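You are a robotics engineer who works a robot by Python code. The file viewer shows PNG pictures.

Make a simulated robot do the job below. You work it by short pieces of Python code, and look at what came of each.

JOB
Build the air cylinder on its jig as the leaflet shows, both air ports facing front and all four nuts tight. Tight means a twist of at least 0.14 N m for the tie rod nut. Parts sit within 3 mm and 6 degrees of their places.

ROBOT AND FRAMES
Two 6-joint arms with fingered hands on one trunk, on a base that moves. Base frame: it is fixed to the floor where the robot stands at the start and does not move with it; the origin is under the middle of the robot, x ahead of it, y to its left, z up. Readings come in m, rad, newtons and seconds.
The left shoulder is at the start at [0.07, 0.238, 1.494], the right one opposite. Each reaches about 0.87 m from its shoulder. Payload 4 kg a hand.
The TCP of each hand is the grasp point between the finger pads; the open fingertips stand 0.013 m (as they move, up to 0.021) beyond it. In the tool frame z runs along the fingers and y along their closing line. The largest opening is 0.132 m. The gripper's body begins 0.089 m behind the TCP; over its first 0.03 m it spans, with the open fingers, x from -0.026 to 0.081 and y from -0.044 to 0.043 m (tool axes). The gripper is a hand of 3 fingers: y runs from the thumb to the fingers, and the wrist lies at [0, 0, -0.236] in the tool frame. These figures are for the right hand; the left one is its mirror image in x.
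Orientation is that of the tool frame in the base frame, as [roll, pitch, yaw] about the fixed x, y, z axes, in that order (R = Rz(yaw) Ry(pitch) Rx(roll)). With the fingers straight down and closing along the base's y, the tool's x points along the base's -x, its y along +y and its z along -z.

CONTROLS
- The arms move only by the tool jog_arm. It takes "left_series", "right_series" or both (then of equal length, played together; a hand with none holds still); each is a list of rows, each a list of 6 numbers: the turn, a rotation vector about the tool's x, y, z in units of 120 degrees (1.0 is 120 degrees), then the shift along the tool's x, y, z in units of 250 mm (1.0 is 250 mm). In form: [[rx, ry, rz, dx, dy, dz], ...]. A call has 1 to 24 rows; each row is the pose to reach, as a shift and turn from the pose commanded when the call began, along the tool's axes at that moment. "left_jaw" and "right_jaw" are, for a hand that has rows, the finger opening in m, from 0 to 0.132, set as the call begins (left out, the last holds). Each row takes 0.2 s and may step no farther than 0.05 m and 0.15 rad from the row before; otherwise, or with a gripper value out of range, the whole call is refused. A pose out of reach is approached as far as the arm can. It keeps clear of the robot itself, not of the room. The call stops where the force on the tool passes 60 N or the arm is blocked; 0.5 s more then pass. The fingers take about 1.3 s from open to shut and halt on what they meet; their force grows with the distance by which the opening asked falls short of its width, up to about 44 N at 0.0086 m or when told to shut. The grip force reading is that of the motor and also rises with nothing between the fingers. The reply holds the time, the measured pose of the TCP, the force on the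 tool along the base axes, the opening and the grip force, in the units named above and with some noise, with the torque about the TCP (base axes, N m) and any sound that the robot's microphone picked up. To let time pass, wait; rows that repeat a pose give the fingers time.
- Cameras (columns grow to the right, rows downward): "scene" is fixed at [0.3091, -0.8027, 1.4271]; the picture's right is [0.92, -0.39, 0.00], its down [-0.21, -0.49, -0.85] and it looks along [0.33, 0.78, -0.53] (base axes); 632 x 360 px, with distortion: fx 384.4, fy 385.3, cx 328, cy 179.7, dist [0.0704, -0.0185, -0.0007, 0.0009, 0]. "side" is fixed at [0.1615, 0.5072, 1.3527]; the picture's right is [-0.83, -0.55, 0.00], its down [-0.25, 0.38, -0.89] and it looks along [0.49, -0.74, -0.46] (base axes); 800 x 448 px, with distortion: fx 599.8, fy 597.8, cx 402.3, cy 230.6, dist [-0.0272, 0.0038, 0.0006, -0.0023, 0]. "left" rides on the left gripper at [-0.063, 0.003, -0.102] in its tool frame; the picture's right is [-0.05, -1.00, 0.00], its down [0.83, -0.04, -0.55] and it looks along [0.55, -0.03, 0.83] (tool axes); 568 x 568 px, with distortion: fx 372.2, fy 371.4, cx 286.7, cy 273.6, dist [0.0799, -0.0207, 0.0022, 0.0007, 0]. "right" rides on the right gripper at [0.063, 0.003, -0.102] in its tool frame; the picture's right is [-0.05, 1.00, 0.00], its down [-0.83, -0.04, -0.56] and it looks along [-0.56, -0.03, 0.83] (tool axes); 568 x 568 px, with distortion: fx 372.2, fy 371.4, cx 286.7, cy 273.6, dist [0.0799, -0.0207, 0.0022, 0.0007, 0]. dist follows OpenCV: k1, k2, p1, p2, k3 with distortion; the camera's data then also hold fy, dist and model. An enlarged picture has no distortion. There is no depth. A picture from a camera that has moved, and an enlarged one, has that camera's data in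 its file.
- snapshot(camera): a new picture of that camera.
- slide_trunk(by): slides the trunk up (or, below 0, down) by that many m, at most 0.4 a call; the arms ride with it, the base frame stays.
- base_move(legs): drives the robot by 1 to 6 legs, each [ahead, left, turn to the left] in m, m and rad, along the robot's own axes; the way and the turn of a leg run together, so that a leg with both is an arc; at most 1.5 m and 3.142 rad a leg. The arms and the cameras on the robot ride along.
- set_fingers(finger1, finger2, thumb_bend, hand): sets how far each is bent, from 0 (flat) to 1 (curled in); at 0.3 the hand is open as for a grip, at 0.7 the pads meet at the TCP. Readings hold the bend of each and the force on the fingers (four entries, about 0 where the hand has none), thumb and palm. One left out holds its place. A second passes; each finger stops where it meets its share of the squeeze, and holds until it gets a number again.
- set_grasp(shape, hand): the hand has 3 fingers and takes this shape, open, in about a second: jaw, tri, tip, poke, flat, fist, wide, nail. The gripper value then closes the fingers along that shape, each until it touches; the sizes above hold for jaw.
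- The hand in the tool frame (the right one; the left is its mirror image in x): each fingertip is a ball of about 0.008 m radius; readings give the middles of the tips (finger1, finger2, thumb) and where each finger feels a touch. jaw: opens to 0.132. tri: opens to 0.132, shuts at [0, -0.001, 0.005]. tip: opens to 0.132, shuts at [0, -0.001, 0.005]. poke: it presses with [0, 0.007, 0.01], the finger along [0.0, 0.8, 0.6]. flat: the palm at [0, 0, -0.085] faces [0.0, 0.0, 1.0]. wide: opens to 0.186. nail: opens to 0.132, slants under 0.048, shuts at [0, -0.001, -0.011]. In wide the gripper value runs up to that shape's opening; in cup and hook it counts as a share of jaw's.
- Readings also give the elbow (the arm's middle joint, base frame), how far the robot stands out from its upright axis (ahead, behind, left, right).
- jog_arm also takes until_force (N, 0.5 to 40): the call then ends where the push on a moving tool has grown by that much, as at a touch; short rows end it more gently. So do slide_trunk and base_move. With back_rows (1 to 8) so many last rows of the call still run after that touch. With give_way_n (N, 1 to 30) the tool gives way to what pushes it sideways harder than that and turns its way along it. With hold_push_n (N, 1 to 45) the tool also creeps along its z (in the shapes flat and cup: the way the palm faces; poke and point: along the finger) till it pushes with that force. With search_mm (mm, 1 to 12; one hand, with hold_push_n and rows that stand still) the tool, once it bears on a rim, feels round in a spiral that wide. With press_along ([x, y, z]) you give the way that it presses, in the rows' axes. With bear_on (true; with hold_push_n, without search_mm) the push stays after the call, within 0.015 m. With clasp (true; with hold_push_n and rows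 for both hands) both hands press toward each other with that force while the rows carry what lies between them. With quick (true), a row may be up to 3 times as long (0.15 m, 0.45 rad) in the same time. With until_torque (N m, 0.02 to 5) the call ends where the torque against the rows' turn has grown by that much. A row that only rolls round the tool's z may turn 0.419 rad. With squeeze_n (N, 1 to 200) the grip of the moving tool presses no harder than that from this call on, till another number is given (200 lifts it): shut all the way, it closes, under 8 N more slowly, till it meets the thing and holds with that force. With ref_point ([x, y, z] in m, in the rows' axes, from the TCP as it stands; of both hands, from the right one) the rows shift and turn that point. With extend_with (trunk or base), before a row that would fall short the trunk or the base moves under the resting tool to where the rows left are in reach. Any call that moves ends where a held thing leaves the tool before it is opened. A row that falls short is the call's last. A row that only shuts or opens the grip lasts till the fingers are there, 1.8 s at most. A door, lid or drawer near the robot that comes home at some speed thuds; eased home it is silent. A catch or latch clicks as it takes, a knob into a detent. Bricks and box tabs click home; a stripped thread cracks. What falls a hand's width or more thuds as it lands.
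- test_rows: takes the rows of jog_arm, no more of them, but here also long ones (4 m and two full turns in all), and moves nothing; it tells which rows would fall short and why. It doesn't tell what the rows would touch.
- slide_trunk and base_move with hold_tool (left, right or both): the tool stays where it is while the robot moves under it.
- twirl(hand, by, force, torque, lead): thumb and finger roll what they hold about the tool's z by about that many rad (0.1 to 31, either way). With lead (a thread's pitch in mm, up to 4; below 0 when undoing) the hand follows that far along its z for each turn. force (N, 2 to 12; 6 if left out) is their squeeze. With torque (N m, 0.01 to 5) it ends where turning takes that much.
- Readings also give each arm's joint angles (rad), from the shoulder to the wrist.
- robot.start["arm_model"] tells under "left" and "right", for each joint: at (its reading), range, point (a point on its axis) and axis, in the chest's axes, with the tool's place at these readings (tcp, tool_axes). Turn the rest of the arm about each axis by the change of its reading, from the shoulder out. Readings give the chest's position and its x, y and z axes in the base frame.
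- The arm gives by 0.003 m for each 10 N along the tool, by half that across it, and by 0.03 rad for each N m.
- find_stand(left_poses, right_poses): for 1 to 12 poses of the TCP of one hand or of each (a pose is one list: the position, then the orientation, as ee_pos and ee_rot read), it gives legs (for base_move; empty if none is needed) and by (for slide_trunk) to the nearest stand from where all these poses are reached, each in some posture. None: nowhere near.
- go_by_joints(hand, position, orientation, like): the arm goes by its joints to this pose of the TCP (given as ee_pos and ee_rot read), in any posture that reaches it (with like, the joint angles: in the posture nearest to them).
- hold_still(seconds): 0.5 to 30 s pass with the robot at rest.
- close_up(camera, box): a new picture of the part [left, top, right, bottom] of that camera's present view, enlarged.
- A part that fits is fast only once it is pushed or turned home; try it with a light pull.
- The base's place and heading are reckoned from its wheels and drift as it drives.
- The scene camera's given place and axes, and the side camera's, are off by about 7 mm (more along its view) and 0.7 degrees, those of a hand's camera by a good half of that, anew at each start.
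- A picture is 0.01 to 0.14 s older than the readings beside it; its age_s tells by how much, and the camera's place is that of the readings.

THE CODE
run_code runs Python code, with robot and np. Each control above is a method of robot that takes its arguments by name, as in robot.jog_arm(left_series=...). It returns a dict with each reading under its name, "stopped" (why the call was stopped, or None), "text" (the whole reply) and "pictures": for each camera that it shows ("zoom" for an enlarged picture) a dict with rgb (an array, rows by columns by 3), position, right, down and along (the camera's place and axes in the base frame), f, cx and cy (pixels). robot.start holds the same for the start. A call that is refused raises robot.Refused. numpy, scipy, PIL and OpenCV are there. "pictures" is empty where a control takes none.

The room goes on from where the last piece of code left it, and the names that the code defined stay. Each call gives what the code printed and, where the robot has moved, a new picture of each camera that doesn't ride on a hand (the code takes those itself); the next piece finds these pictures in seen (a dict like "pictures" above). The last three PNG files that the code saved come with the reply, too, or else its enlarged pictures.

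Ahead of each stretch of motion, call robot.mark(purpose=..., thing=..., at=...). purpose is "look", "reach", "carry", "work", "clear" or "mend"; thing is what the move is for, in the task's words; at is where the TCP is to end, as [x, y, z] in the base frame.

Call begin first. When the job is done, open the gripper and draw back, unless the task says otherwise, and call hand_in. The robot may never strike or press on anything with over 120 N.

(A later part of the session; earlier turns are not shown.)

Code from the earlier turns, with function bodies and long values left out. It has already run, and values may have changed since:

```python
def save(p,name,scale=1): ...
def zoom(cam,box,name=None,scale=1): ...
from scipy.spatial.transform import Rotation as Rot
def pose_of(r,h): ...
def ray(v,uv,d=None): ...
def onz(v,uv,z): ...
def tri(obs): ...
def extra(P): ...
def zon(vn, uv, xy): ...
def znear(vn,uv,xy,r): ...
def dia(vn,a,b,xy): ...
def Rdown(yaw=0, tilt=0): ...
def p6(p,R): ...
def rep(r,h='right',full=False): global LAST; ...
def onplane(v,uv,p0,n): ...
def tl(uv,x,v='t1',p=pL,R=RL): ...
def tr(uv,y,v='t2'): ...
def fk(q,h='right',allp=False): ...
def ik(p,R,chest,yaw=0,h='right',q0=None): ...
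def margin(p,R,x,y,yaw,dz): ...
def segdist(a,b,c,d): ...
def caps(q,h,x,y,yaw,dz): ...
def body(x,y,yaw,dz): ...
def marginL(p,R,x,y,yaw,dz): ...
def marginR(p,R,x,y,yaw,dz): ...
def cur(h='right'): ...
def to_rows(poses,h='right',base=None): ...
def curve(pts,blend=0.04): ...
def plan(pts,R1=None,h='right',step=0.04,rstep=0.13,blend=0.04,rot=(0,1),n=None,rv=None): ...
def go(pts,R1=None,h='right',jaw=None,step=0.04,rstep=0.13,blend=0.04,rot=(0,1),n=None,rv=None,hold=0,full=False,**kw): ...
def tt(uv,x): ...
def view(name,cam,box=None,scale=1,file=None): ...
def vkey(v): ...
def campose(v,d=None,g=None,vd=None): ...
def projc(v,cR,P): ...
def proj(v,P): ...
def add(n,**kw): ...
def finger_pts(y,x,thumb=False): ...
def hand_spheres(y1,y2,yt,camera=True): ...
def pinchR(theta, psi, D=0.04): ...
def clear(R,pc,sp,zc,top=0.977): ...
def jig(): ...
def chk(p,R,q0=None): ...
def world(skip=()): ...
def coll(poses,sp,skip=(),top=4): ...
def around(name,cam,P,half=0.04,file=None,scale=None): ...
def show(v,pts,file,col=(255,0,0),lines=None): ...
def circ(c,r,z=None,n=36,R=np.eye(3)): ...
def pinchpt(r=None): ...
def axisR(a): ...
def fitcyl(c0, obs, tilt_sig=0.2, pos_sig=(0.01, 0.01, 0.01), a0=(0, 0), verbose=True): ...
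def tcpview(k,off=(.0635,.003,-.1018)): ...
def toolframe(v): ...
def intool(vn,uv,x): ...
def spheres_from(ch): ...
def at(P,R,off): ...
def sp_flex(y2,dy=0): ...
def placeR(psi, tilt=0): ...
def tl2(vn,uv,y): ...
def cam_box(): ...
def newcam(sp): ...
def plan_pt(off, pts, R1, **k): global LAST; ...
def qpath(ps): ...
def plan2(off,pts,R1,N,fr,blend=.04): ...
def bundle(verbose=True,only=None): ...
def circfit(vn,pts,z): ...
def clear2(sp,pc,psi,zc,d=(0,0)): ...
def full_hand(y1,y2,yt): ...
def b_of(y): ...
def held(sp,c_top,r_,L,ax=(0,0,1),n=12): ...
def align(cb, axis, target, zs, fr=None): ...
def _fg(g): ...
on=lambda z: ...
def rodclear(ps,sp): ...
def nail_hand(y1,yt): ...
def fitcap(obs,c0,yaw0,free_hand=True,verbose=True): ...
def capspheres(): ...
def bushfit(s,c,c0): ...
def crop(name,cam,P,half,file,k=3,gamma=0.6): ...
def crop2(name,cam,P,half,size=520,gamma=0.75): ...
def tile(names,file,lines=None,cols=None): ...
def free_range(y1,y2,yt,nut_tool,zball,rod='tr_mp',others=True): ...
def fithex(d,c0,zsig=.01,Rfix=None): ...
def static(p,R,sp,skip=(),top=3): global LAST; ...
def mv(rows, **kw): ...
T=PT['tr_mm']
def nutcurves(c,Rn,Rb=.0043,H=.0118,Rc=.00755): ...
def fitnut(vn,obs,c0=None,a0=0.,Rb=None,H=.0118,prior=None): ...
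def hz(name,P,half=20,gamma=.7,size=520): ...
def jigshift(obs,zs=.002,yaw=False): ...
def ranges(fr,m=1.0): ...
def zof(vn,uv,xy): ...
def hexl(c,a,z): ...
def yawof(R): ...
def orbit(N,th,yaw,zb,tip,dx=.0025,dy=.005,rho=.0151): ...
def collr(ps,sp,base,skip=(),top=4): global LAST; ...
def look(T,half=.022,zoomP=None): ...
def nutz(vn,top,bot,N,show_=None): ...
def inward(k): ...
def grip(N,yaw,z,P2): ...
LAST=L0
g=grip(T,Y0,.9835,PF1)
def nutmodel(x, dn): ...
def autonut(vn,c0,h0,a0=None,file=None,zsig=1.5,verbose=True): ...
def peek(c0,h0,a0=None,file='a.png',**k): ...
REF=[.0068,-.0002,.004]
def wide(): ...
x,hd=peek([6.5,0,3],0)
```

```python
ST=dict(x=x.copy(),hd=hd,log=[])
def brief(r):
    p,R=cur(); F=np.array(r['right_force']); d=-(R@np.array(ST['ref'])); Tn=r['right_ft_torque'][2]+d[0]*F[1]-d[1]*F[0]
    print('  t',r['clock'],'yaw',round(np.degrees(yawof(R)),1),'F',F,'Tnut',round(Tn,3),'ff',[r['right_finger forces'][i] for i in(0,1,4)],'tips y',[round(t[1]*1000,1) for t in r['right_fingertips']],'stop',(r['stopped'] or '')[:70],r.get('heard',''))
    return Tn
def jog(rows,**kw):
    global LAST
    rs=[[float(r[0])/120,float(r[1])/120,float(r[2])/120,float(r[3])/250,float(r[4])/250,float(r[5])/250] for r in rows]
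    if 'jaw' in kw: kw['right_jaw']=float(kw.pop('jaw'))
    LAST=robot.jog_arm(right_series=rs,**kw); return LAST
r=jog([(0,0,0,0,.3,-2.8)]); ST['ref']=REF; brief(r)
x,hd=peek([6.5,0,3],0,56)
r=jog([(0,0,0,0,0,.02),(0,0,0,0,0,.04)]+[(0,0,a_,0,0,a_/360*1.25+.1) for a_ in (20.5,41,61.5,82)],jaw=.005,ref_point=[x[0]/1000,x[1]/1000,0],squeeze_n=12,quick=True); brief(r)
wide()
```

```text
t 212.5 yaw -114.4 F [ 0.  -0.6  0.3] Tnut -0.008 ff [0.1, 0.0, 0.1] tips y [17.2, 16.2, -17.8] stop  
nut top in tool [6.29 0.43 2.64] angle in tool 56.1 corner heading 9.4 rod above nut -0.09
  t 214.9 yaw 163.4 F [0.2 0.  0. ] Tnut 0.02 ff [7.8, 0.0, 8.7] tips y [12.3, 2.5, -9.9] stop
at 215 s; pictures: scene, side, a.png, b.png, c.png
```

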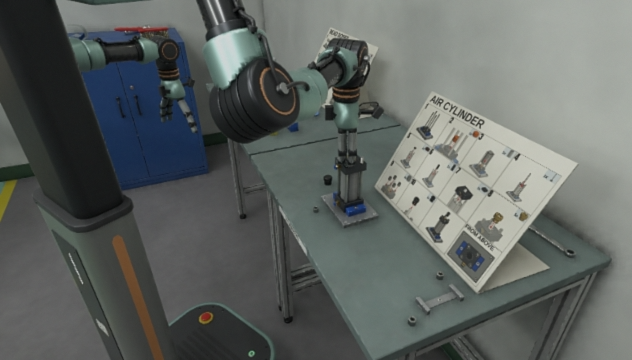

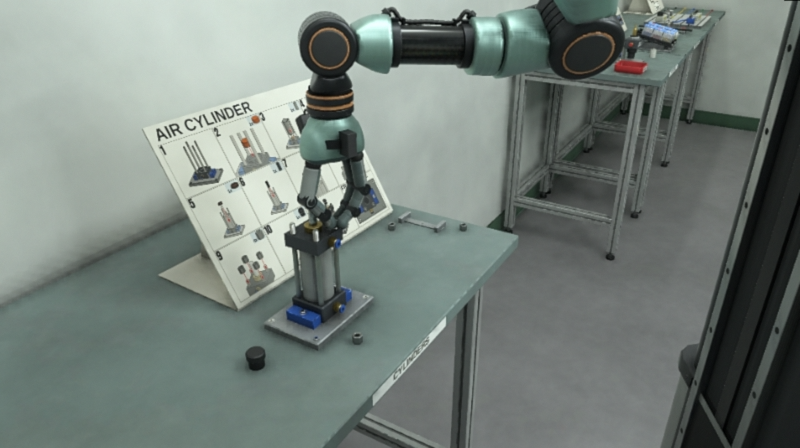

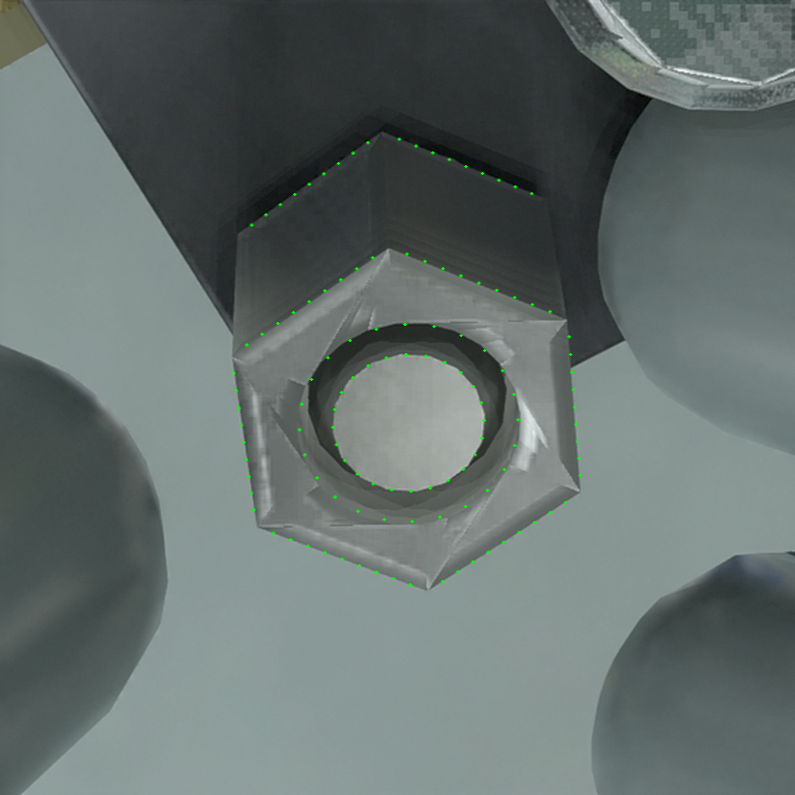

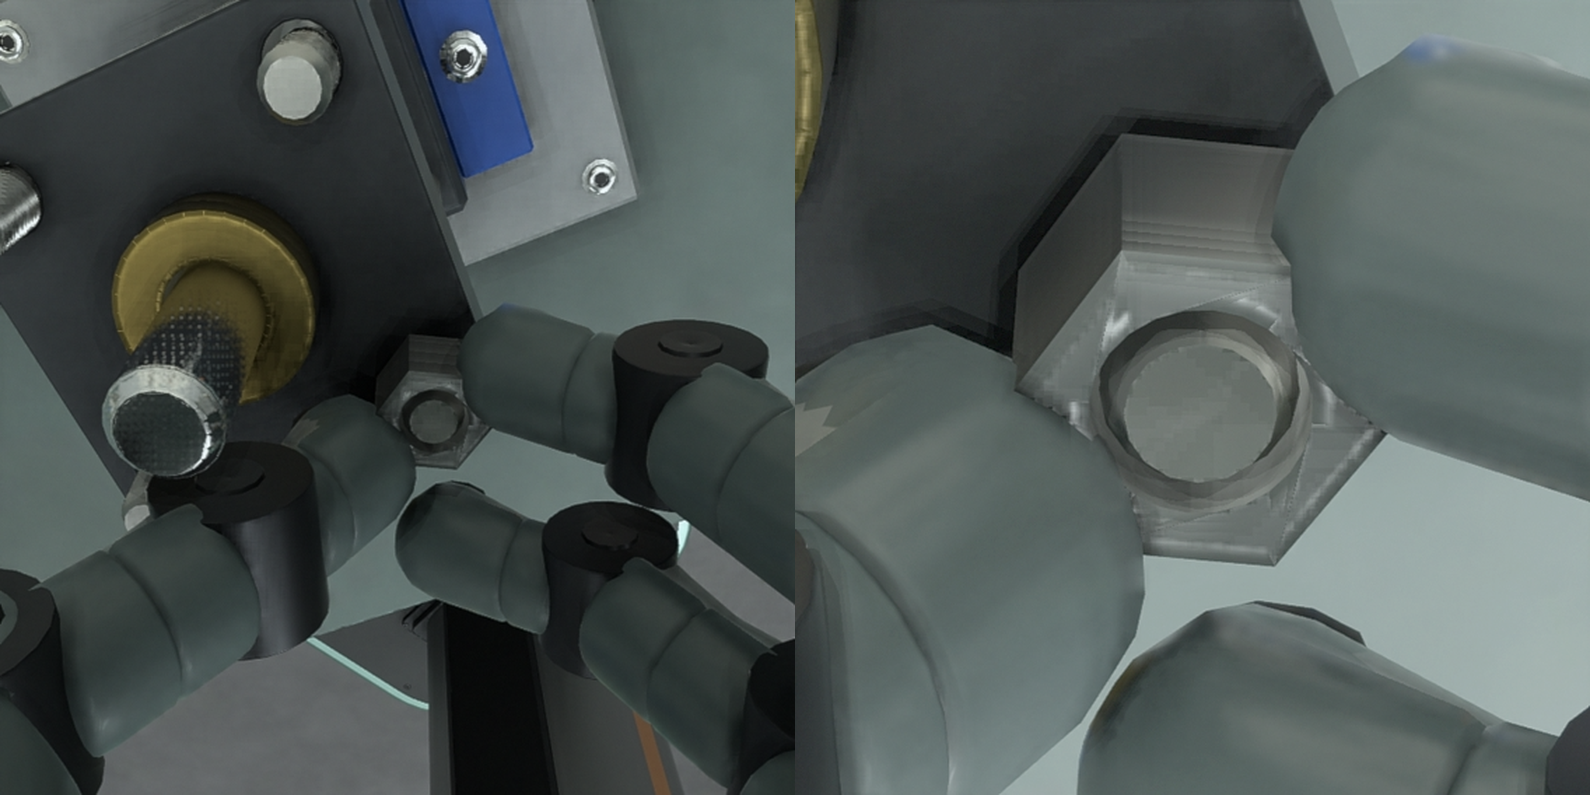

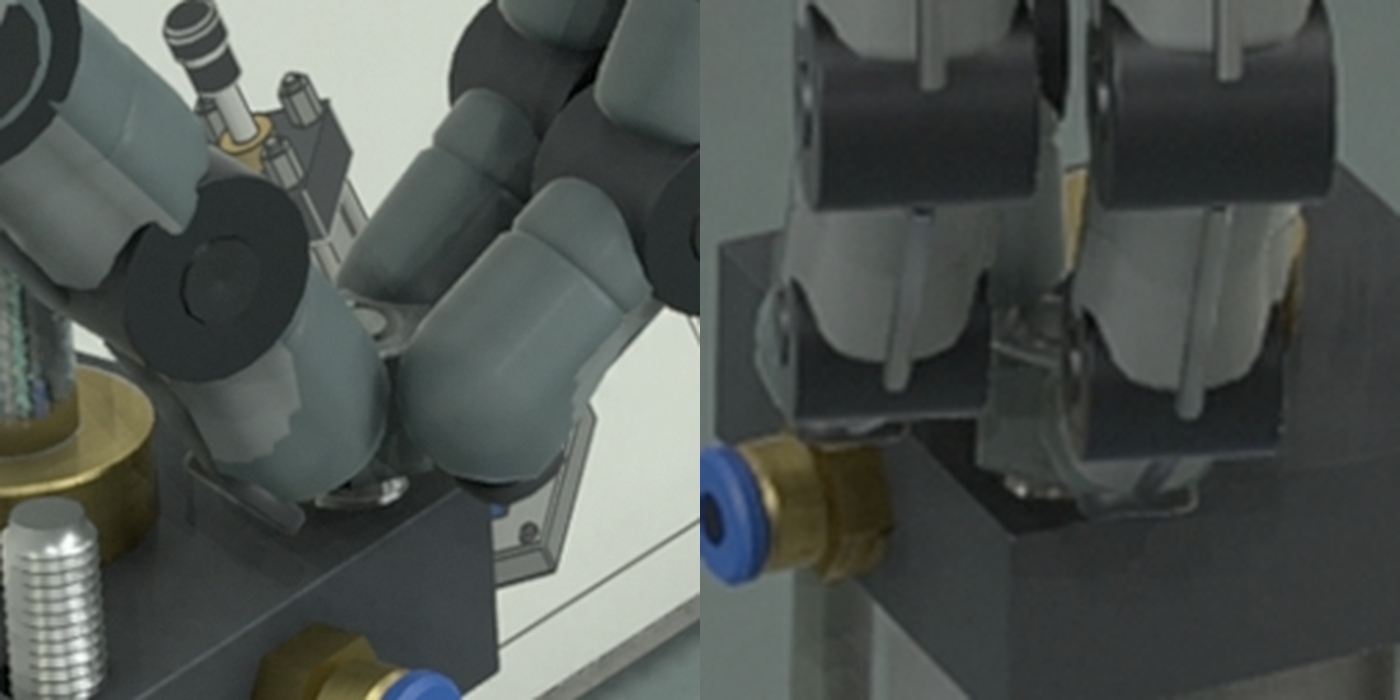

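```python
def back(S,corr=(0,0,0),jaw=.018):
    n=int(np.ceil((S-3)/25)); A=np.r_[0,3,np.linspace(3,S,n+1)[1:]]; f=np.clip(A/S,0,1); Rz=Rot.from_euler('z',-S,degrees=True).as_matrix(); c=Rz@np.array(corr,float)
    rows=[(0,0,-a_,c[0]*k,c[1]*k,c[2]*k-(.8 if i<2 else 0)) for i,(a_,k) in enumerate(zip(A,f))]
    return jog(rows,jaw=jaw,ref_point=ST['ref'],quick=True)
def fwd(S,jaw=.005,sq=12,**k):
    n=int(np.ceil((S-3)/25)); A=np.r_[3,np.linspace(3,S,n+1)[1:]]
    return jog([(0,0,a_,0,0,a_/360*1.25) for a_ in A],jaw=jaw,ref_point=ST['ref'],squeeze_n=sq,quick=True,**k)
ST['ref']=[x[0]/1000,x[1]/1000,0]
brief(back(76)); x,hd=peek([6.3,0.4,2.8],0.1)
ST['ref']=[x[0]/1000,x[1]/1000,0]
brief(fwd(68)); brief(back(68)); x,hd=peek([6.3,0.4,2.8],0.3)
```

```text
t 217.0 yaw -120.0 F [-1.3  0.4 -1. ] Tnut 0.012 ff [0.0, 0.1, 0.0] tips y [17.7, 16.2, -18.2] stop  
nut top in tool [ 6.74 -0.26  2.3 ] angle in tool 55.0 corner heading 4.9 rod above nut 0.15
  t 218.3 yaw 171.2 F [ 1.5  0.3 -0.2] Tnut 0.047 ff [7.1, 0.0, 6.9] tips y [11.9, 4.6, -9.9] stop  
  t 220.4 yaw -120.0 F [-0.1  0.2  0. ] Tnut -0.031 ff [0.1, 0.0, 0.0] tips y [16.8, 16.5, -18.3] stop  
nut top in tool [ 6.62 -0.74  2.41] angle in tool 34.2 corner heading 25.8 rod above nut 0.27
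at 220 s; pictures: scene, side, a.png
```

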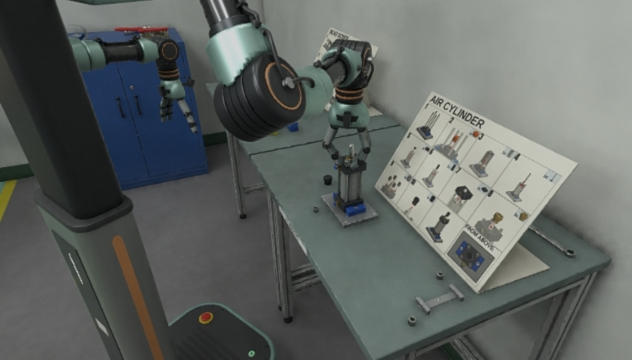

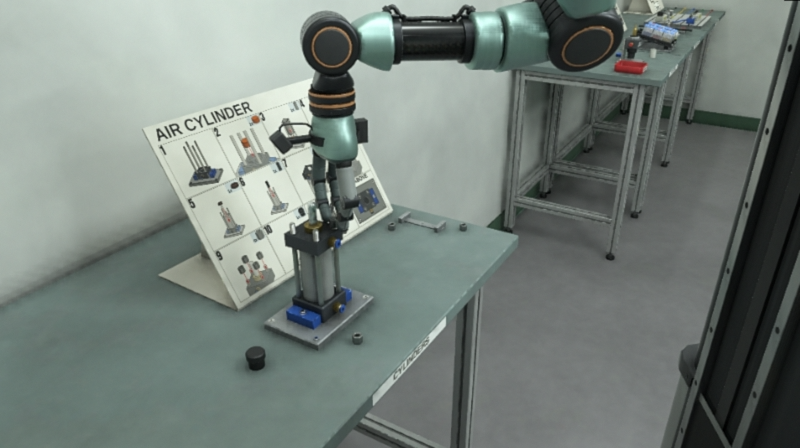

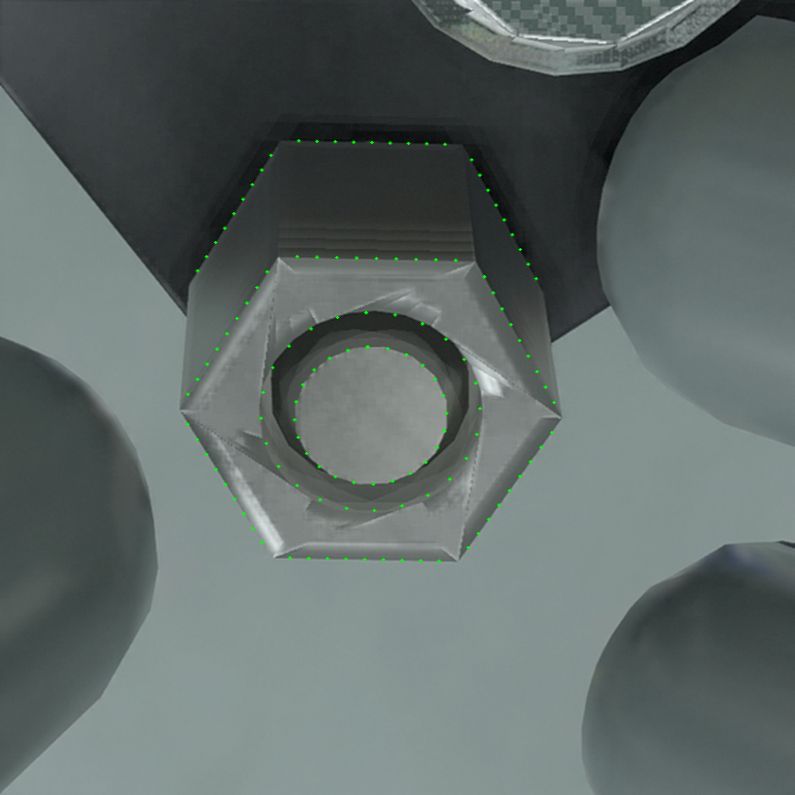

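```python
def fwd(S,jaw=.005,sq=12,lead=(1.5,3,6),**k):
    n=int(np.ceil((S-lead[-1])/25.5)); A=np.r_[lead,np.linspace(lead[-1],S,n+1)[1:]]
    return jog([(0,0,a_,0,0,a_/360*1.25) for a_ in A],jaw=jaw,ref_point=ST['ref'],squeeze_n=sq,quick=True,**k)
def back(S,corr=(0,0,0),jaw=.017):
    n=int(np.ceil((S-4)/25.5)); A=np.r_[-1.5,4,np.linspace(4,S,n+1)[1:]]; f=np.clip(A/S,0,1); Rz=Rot.from_euler('z',-S,degrees=True).as_matrix(); c=Rz@np.array(corr,float)
    up=np.interp(A,[-2,4,S*.6,S],[.8,1.5,1.,0])
    return jog([(0,0,-a_,c[0]*k,c[1]*k,c[2]*k-u_) for a_,k,u_ in zip(A,f,up)],jaw=jaw,ref_point=ST['ref'],quick=True)
def cycle(Yend,Ystart,P2,zmin=.9812,**k):
    global x,hd
    y=np.degrees(yawof(cur()[1])); S=(y-Yend)%360
    ST['ref']=[x[0]/1000,x[1]/1000,0]; ztcp=.9792+(x[2]-x[4])/1000
    Tn=brief(fwd(S,**k))
    if Tn>.10 or LAST['stopped']: return False
    want=max(.9792-x[4]/1000-.0003+.0025,zmin); c=np.array([x[0]-P2[0],x[1]-P2[1],(ztcp-S/360*.00125-want)*1000])*.6
    y=np.degrees(yawof(cur()[1])); back((Ystart-y)%360,c)
    x0,h0=x,hd; x,hd=peek(np.array([x[0],x[1],x[2]])-c,x[4]+.25,verbose=False)
    d=(h0-hd)%60; est=(x[4]-x0[4])/1.25*360; turn=d+60*round((est-d)/60); ST['log'].append(turn)
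    print('t',LAST['clock'],'nut',x[:3].round(1),'ang',round(x[3]%60),'rod above',round(x[4],2),'turn',round(turn),'ztcp',round(.9792+(x[2]-x[4])/1000,4),'ff',LAST['right_finger forces'])
    return max(LAST['right_finger forces'])<1.0 and not LAST['stopped']
IN=inward('tr_mm')-180
for i in range(4):
    if not cycle(IN-63,IN+19,(6.3,0)): break
```

```text
t 222.1 yaw 163.8 F [ 2.5  1.3 -0.4] Tnut 0.029 ff [7.9, 0.1, 8.3] tips y [11.8, 3.2, -11.0] stop  
t 223.8 nut [ 6.6 -0.2  1.9] ang 52 rod above 0.57 turn 70 ztcp 0.9805 ff [0.1, 0.0, 0.0, 0.0, 0.0, 0.1]
  t 225.6 yaw 164.2 F [ 2.4 -0.3 -0.1] Tnut 0.038 ff [7.9, 0.0, 7.2] tips y [12.0, 1.6, -10.4] stop  
t 227.2 nut [6.2 0.6 2.6] ang 57 rod above 0.75 turn 65 ztcp 0.981 ff [0.0, 0.0, 0.0, 0.0, 0.0, 0.1]
  t 228.9 yaw 164.1 F [ 2.  -0.9  0. ] Tnut 0.041 ff [7.3, 0.0, 6.9] tips y [13.4, 5.2, -8.8] stop  
t 230.7 nut [ 6.1 -0.2  3.5] ang 56 rod above 0.96 turn 59 ztcp 0.9817 ff [0.1, 0.1, 0.0, 0.0, 0.1, 0.0]
  t 232.7 yaw 164.2 F [ 2.  -1.1 -0.4] Tnut 0.054 ff [6.3, 0.0, 5.4] tips y [12.0, 4.8, -11.7] stop  
t 234.5 nut [ 6.4 -0.5  3.5] ang 56 rod above 1.17 turn 60 ztcp 0.9816 ff [0.1, 0.0, 0.0, 0.0, 0.0, 0.0]
at 234 s; pictures: scene, side, a.png
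```

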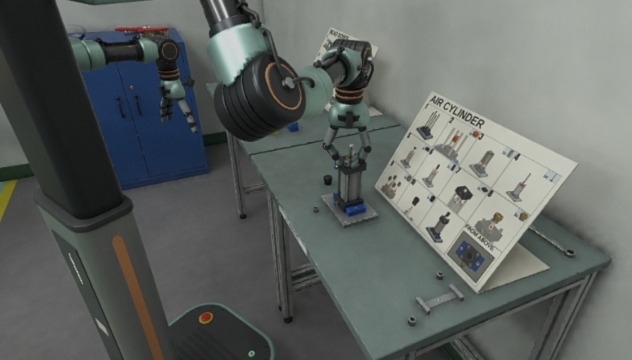

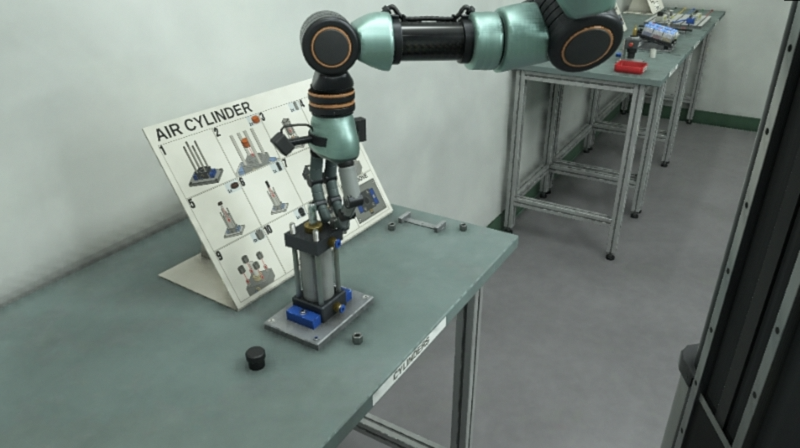

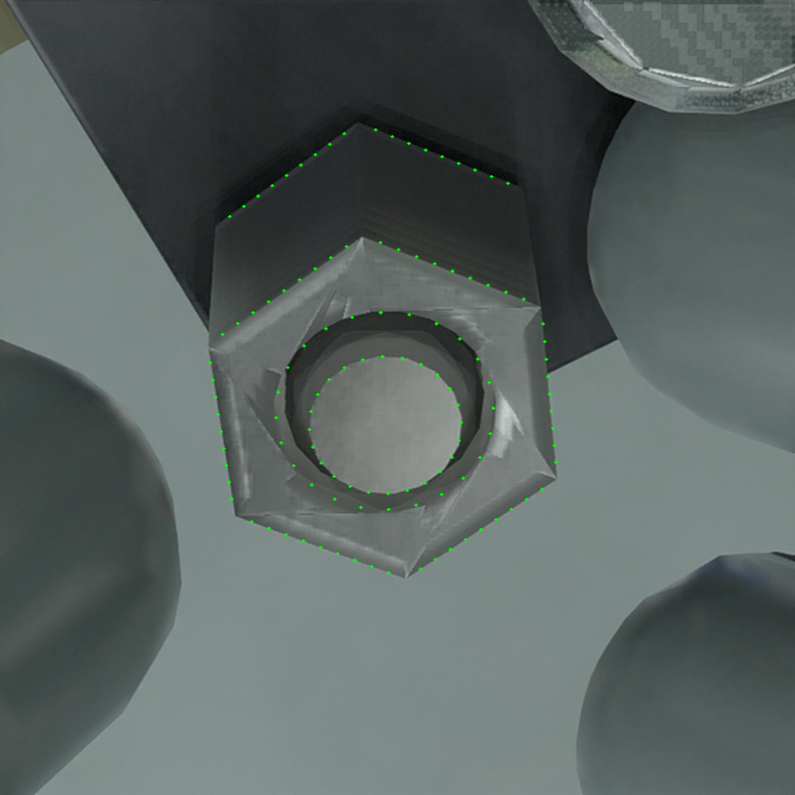

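```python
for i in range(8):
    if not cycle(IN-62,IN+15,(6.3,0)) or x[4]>2.65: break
crop2('s1','side',T-[0,0,.006],.02,size=700); crop2('c1','scene',T-[0,0,.006],.02,size=700); tile(['s1','c1'],'c.png')
```

```text
t 236.2 yaw 165.5 F [2.9 0.7 0.1] Tnut 0.032 ff [6.5, 0.0, 6.2] tips y [12.9, 5.1, -11.3] stop  
t 237.7 nut [7.  0.1 3.1] ang 46 rod above 1.35 turn 54 ztcp 0.9809 ff [0.0, 0.1, 0.0, 0.0, 0.0, 0.0]
  t 239.4 yaw 165.0 F [ 3.9 -2.   0.6] Tnut 0.036 ff [8.9, 0.0, 6.7] tips y [12.2, 3.8, -9.7] stop  
t 241.7 nut [6.7 1.1 3.2] ang 50 rod above 1.56 turn 64 ztcp 0.9808 ff [0.0, 0.0, 0.0, 0.0, 0.1, 0.1]
  t 243.3 yaw 165.4 F [3.2 1.5 0.2] Tnut 0.022 ff [7.9, 0.1, 8.4] tips y [12.6, 4.1, -9.2] stop  
t 244.9 nut [ 6.9 -0.1  3.5] ang 54 rod above 1.77 turn 64 ztcp 0.981 ff [0.0, 0.0, 0.0, 0.1, 0.0, 0.0]
  t 246.6 yaw 165.4 F [3.  0.4 1.6] Tnut 0.012 ff [8.5, 0.0, 7.3] tips y [11.7, 2.7, -10.2] stop  
t 248.1 nut [5.4 0.2 3.4] ang 53 rod above 1.98 turn 59 ztcp 0.9806 ff [0.0, 0.1, 0.0, 0.1, 0.1, 0.0]
  t 249.8 yaw 165.1 F [0.4 1.  0.2] Tnut 0.014 ff [6.3, 0.0, 7.3] tips y [12.5, 3.7, -10.8] stop  
t 251.3 nut [ 6.3 -0.5  3.8] ang 50 rod above 2.16 turn 57 ztcp 0.9808 ff [0.0, 0.1, 0.0, 0.0, 0.0, 0.0]
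  t 253.0 yaw 165.2 F [ 2.3  0.5 -0.2] Tnut 0.014 ff [7.1, 0.0, 7.2] tips y [11.6, 2.5, -9.9] stop  
t 254.4 nut [ 6.1 -0.4  5.1] ang 52 rod above 2.4 turn 63 ztcp 0.9819 ff [0.0, 0.0, 0.1, 0.0, 0.0, 0.0]
  t 256.1 yaw 165.3 F [3.5 0.4 2. ] Tnut 0.033 ff [8.1, 0.0, 8.5] tips y [12.1, 2.7, -9.1] stop  
t 257.6 nut [6.8 0.1 4.1] ang 53 rod above 2.61 turn 60 ztcp 0.9807 ff [0.1, 0.0, 0.1, 0.1, 0.1, 0.0]
  t 259.3 yaw 165.5 F [ 2.7 -0.8  0.8] Tnut 0.01 ff [9.6, 0.0, 8.1] tips y [13.1, 3.3, -7.9] stop  
t 260.8 nut [5.3 0.8 4. ] ang 53 rod above 2.79 turn 61 ztcp 0.9804 ff [0.0, 0.1, 0.0, 0.0, 0.0, 0.1]
at 261 s; pictures: scene, side, a.png, c.png
```

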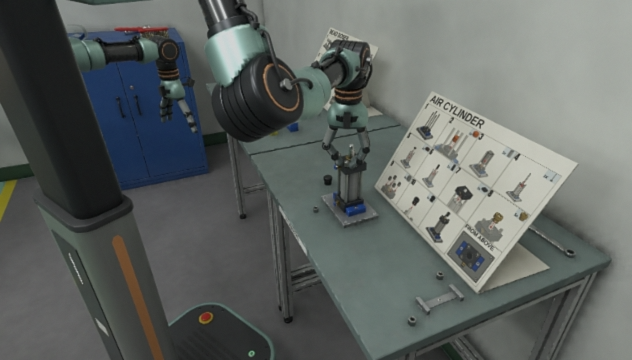

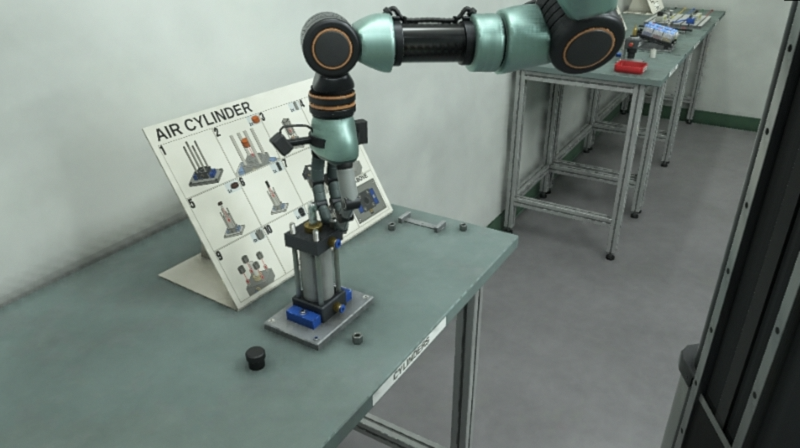

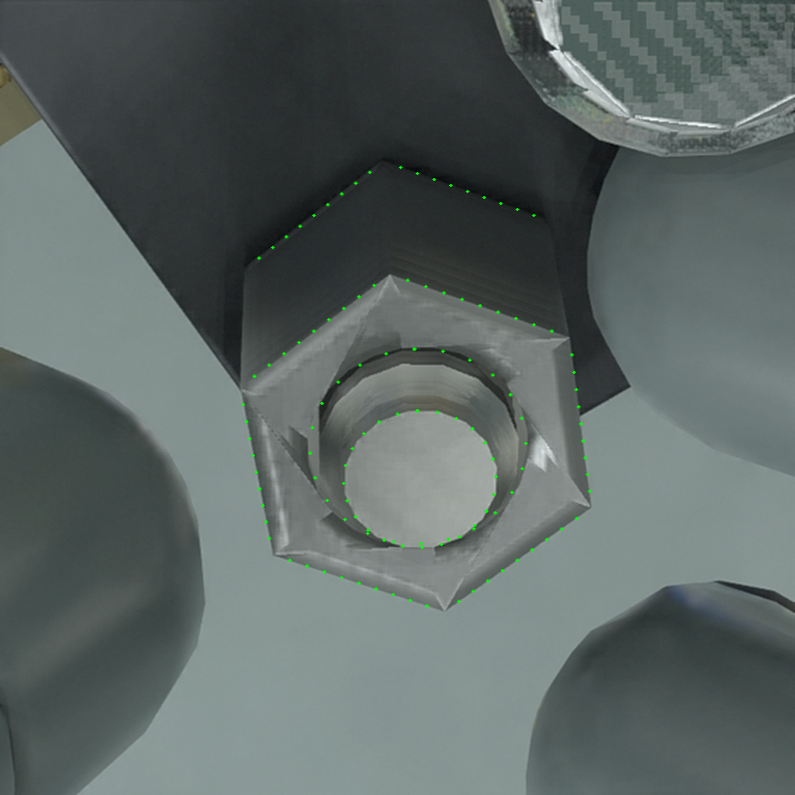

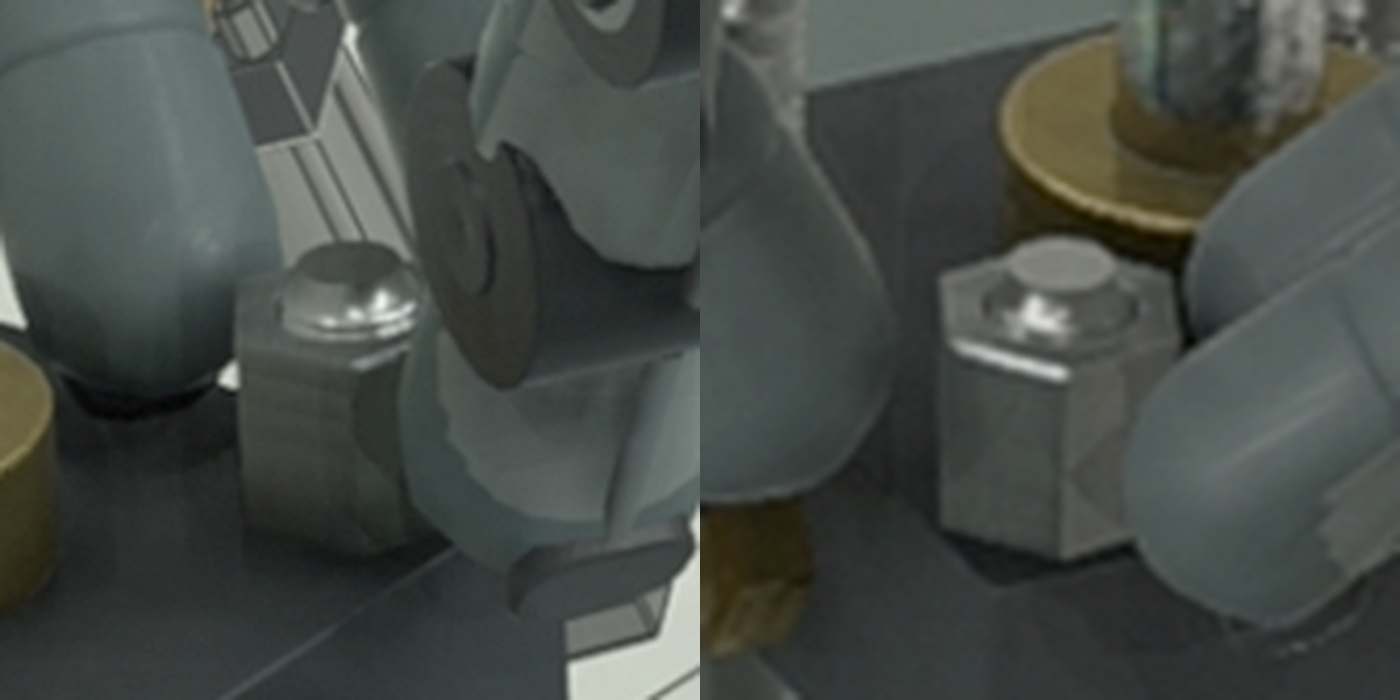

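```python
def firm(Yend,tq=.15,sq=28,step=7.5):
    y=np.degrees(yawof(cur()[1])); S=(y-Yend)%360; ST['ref']=[x[0]/1000,x[1]/1000,0]
    A=np.r_[1,2,3,4,np.linspace(4,S,int(np.ceil((S-4)/step))+1)[1:]]
    r=jog([(0,0,a_,0,0,a_/360*1.25) for a_ in A],jaw=.002,ref_point=ST['ref'],squeeze_n=sq,until_torque=tq)
    Tn=brief(r); print('   T',r['right_ft_torque'],'touch',r.get('right_touch'),'gf',r['right_grasp_force']); return Tn
def ret(Ystart,P2,zmin=.9812):
    global x,hd
    ztcp=.9792+(x[2]-x[4])/1000; c=np.array([x[0]-P2[0],x[1]-P2[1],(ztcp-.0002-zmin)*1000])*.6
    y=np.degrees(yawof(cur()[1])); S=(Ystart-y)%360
    n=int(np.ceil((S-3)/25.5)); A=np.r_[0,0,3,np.linspace(3,S,n+1)[1:]]; f=A/S; c2=Rot.from_euler('z',-S,degrees=True).as_matrix()@c; up=np.r_[.7,1.4,np.interp(A[2:],[3,S*.6,S],[1.5,1,0])]
    jog([(0,0,-a_,c2[0]*k,c2[1]*k,c2[2]*k-u_) for a_,k,u_ in zip(A,f,up)],jaw=.017,ref_point=ST['ref'],quick=True)
    x0,h0=x,hd; x,hd=peek(x[:3]-c,x[4]+.2,verbose=False)
    print('t',LAST['clock'],'nut',x[:3].round(1),'ang',round(x[3]%60),'rod above',round(x[4],2),'turn mod 60',round((h0-hd)%60),'ztcp',round(.9792+(x[2]-x[4])/1000,4),'ff',LAST['right_finger forces'])
Tn=firm(IN-60); wide()
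```

```text
t 264.1 yaw 167.4 F [3.9 0.5 7.8] Tnut 0.02 ff [14.3, 0.1, 0.0] tips y [10.1, -1.7, -4.1] stop  
   T [0.03, -0.08, 0.03] touch [[0.0082, 0.0076, 0.0096], None, None] gf 27.9
at 264 s; pictures: scene, side, b.png, c.png
```

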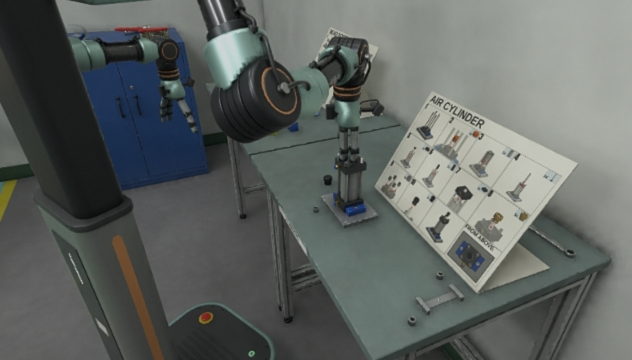

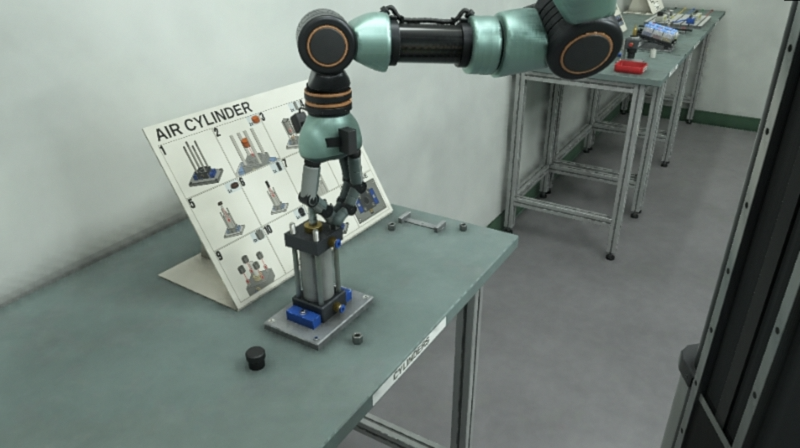

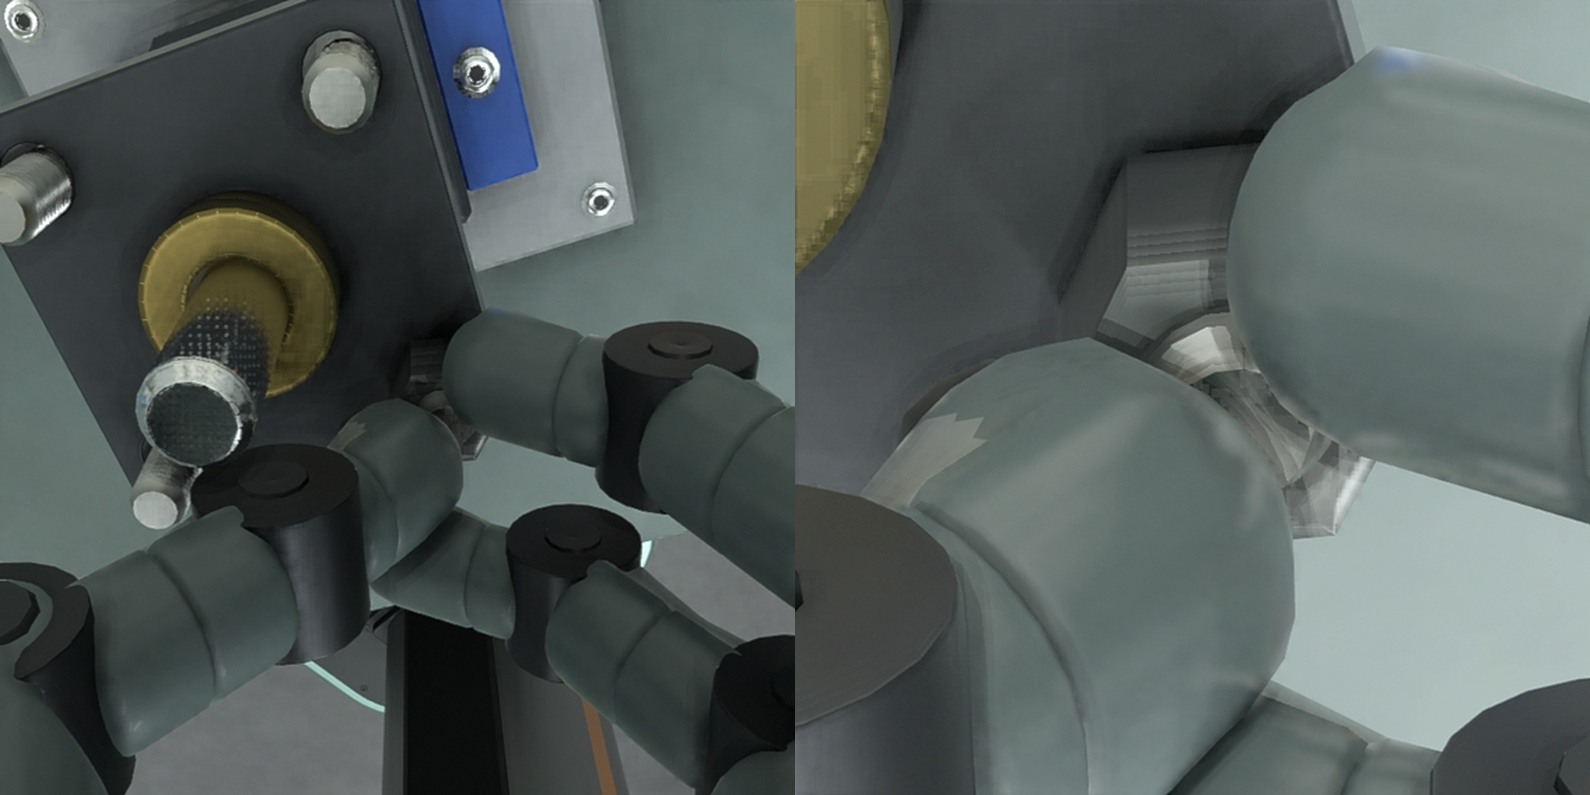

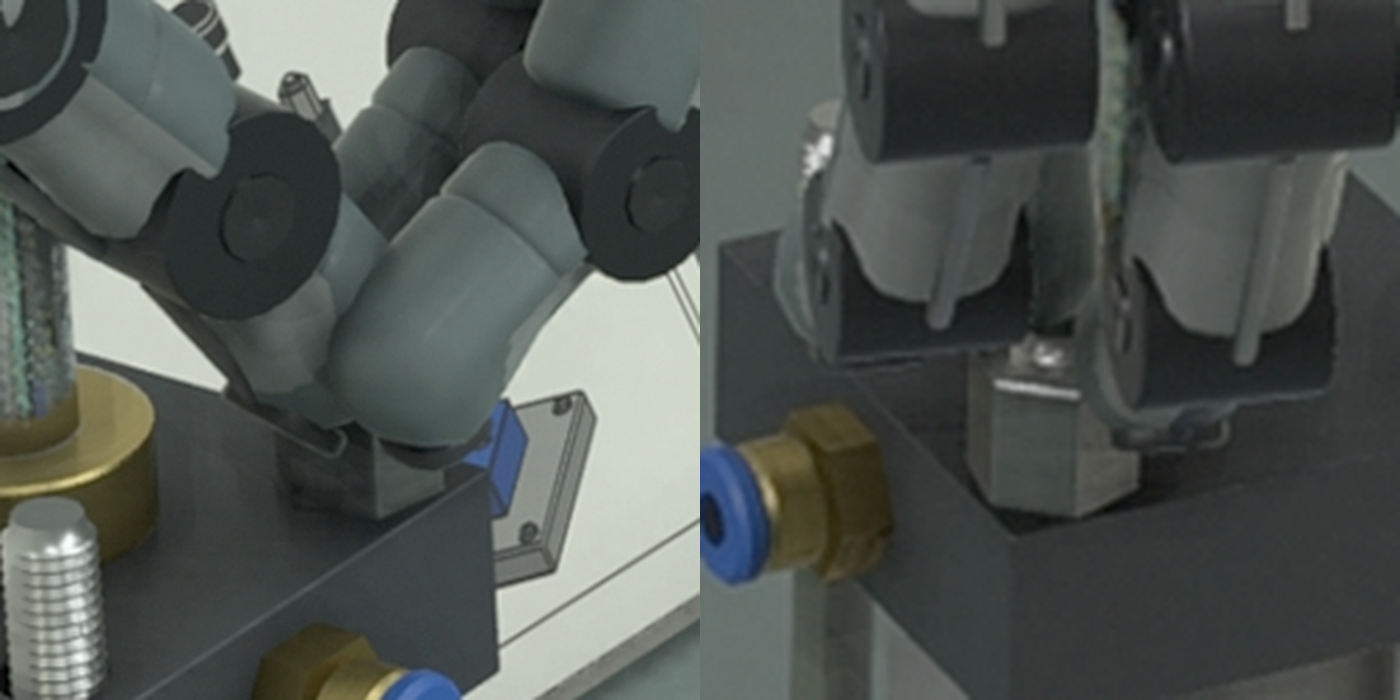

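```python
ret(IN+12,(6.3,0),zmin=.9803)
crop2('s1','side',T-[0,0,.006],.02,size=700); crop2('c1','scene',T-[0,0,.006],.02,size=700); tile(['s1','c1'],'c.png')
```

```text
t 267.2 nut [6.3 0.1 4.6] ang 38 rod above 2.94 turn mod 60 48 ztcp 0.9808 ff [0.1, 0.0, 0.0, 0.0, 0.0, 0.0]
at 267 s; pictures: scene, side, a.png, c.png
```

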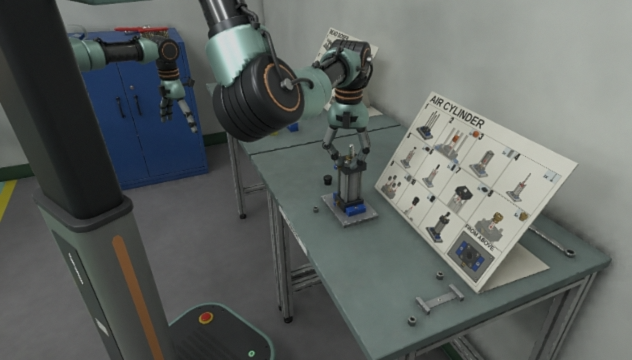

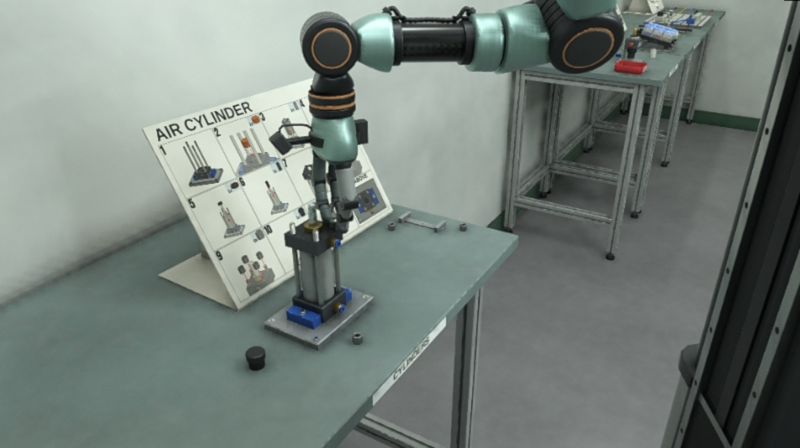

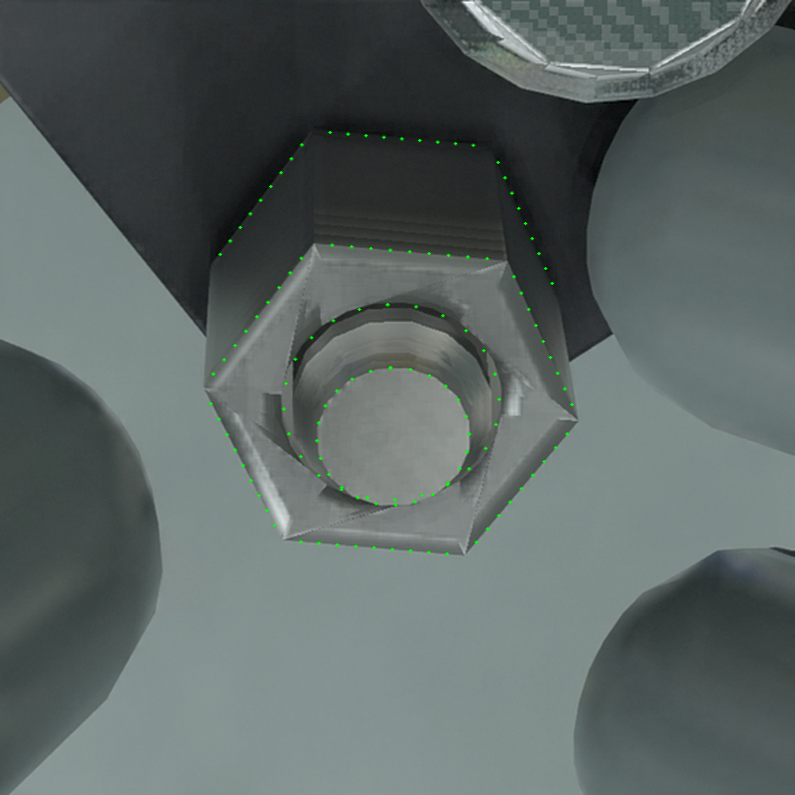

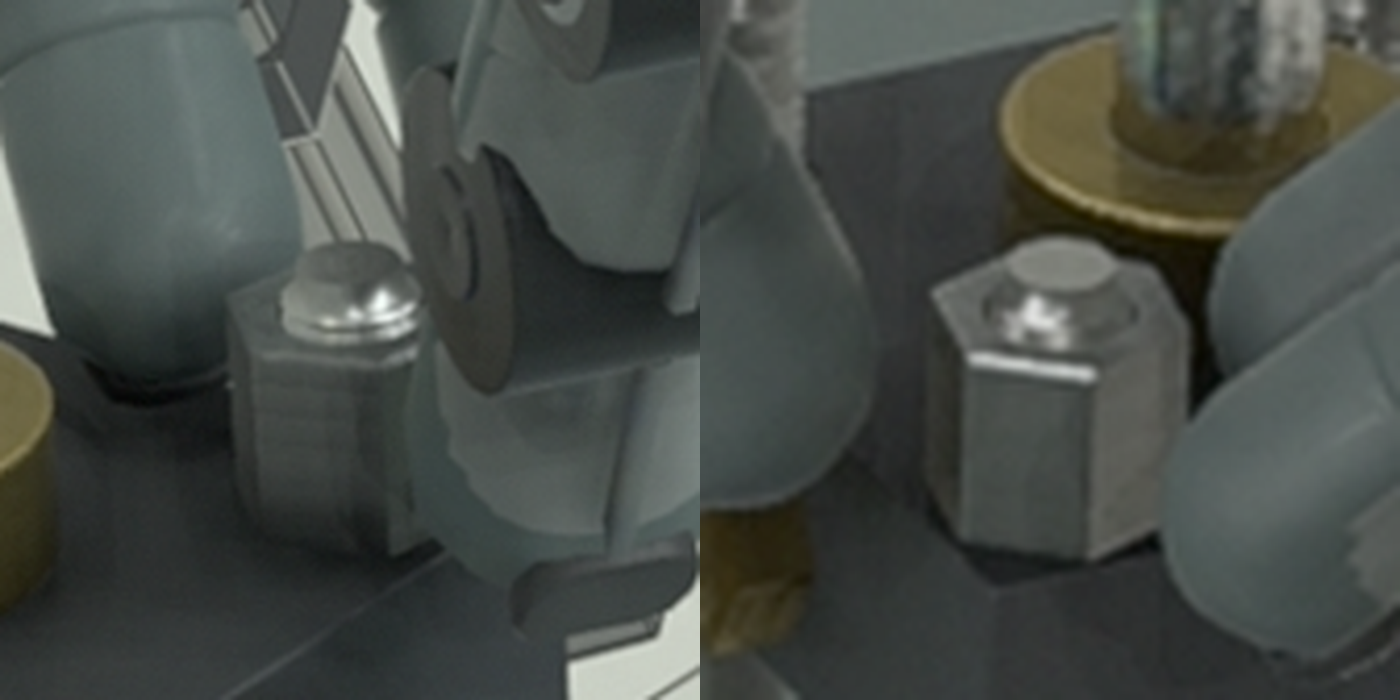

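```python
nutz('c1',[(232,292),(272,356),(398,376),(488,322)],[(262,542),(388,560),(228,487)],T)
r=jog([(0,0,0,0,0,d) for d in (1,2,3,4,5)],until_force=2.5); brief(r); print(r.get('right_touch'))
x,hd=peek([6.3,0.1,2.5],x[4]); print('ztcp',.9792+(x[2]-x[4])/1000)
crop2('s1','side',T-[0,0,.006],.025,size=700); crop2('c1','scene',T-[0,0,.006],.025,size=700); tile(['s1','c1'],'c.png')
```

```text
bottom z 0.96467 corner 22.2 rms 4.1
  t 268.6 yaw -120.7 F [ 0.1 -0.1  0.9] Tnut 0.021 ff [0.6, 0.0, 0.0] tips y [17.0, 15.5, -17.6] stop stopped in row 4 (right hand): the force on the tool changed by as muc 
[[0.0095, 0.0159, 0.015], None, None]
nut top in tool [6.66 0.57 3.37] angle in tool 38.4 corner heading 20.9 rod above nut 2.94
ztcp 0.9796294733563807
at 269 s; pictures: scene, side, a.png, c.png
```

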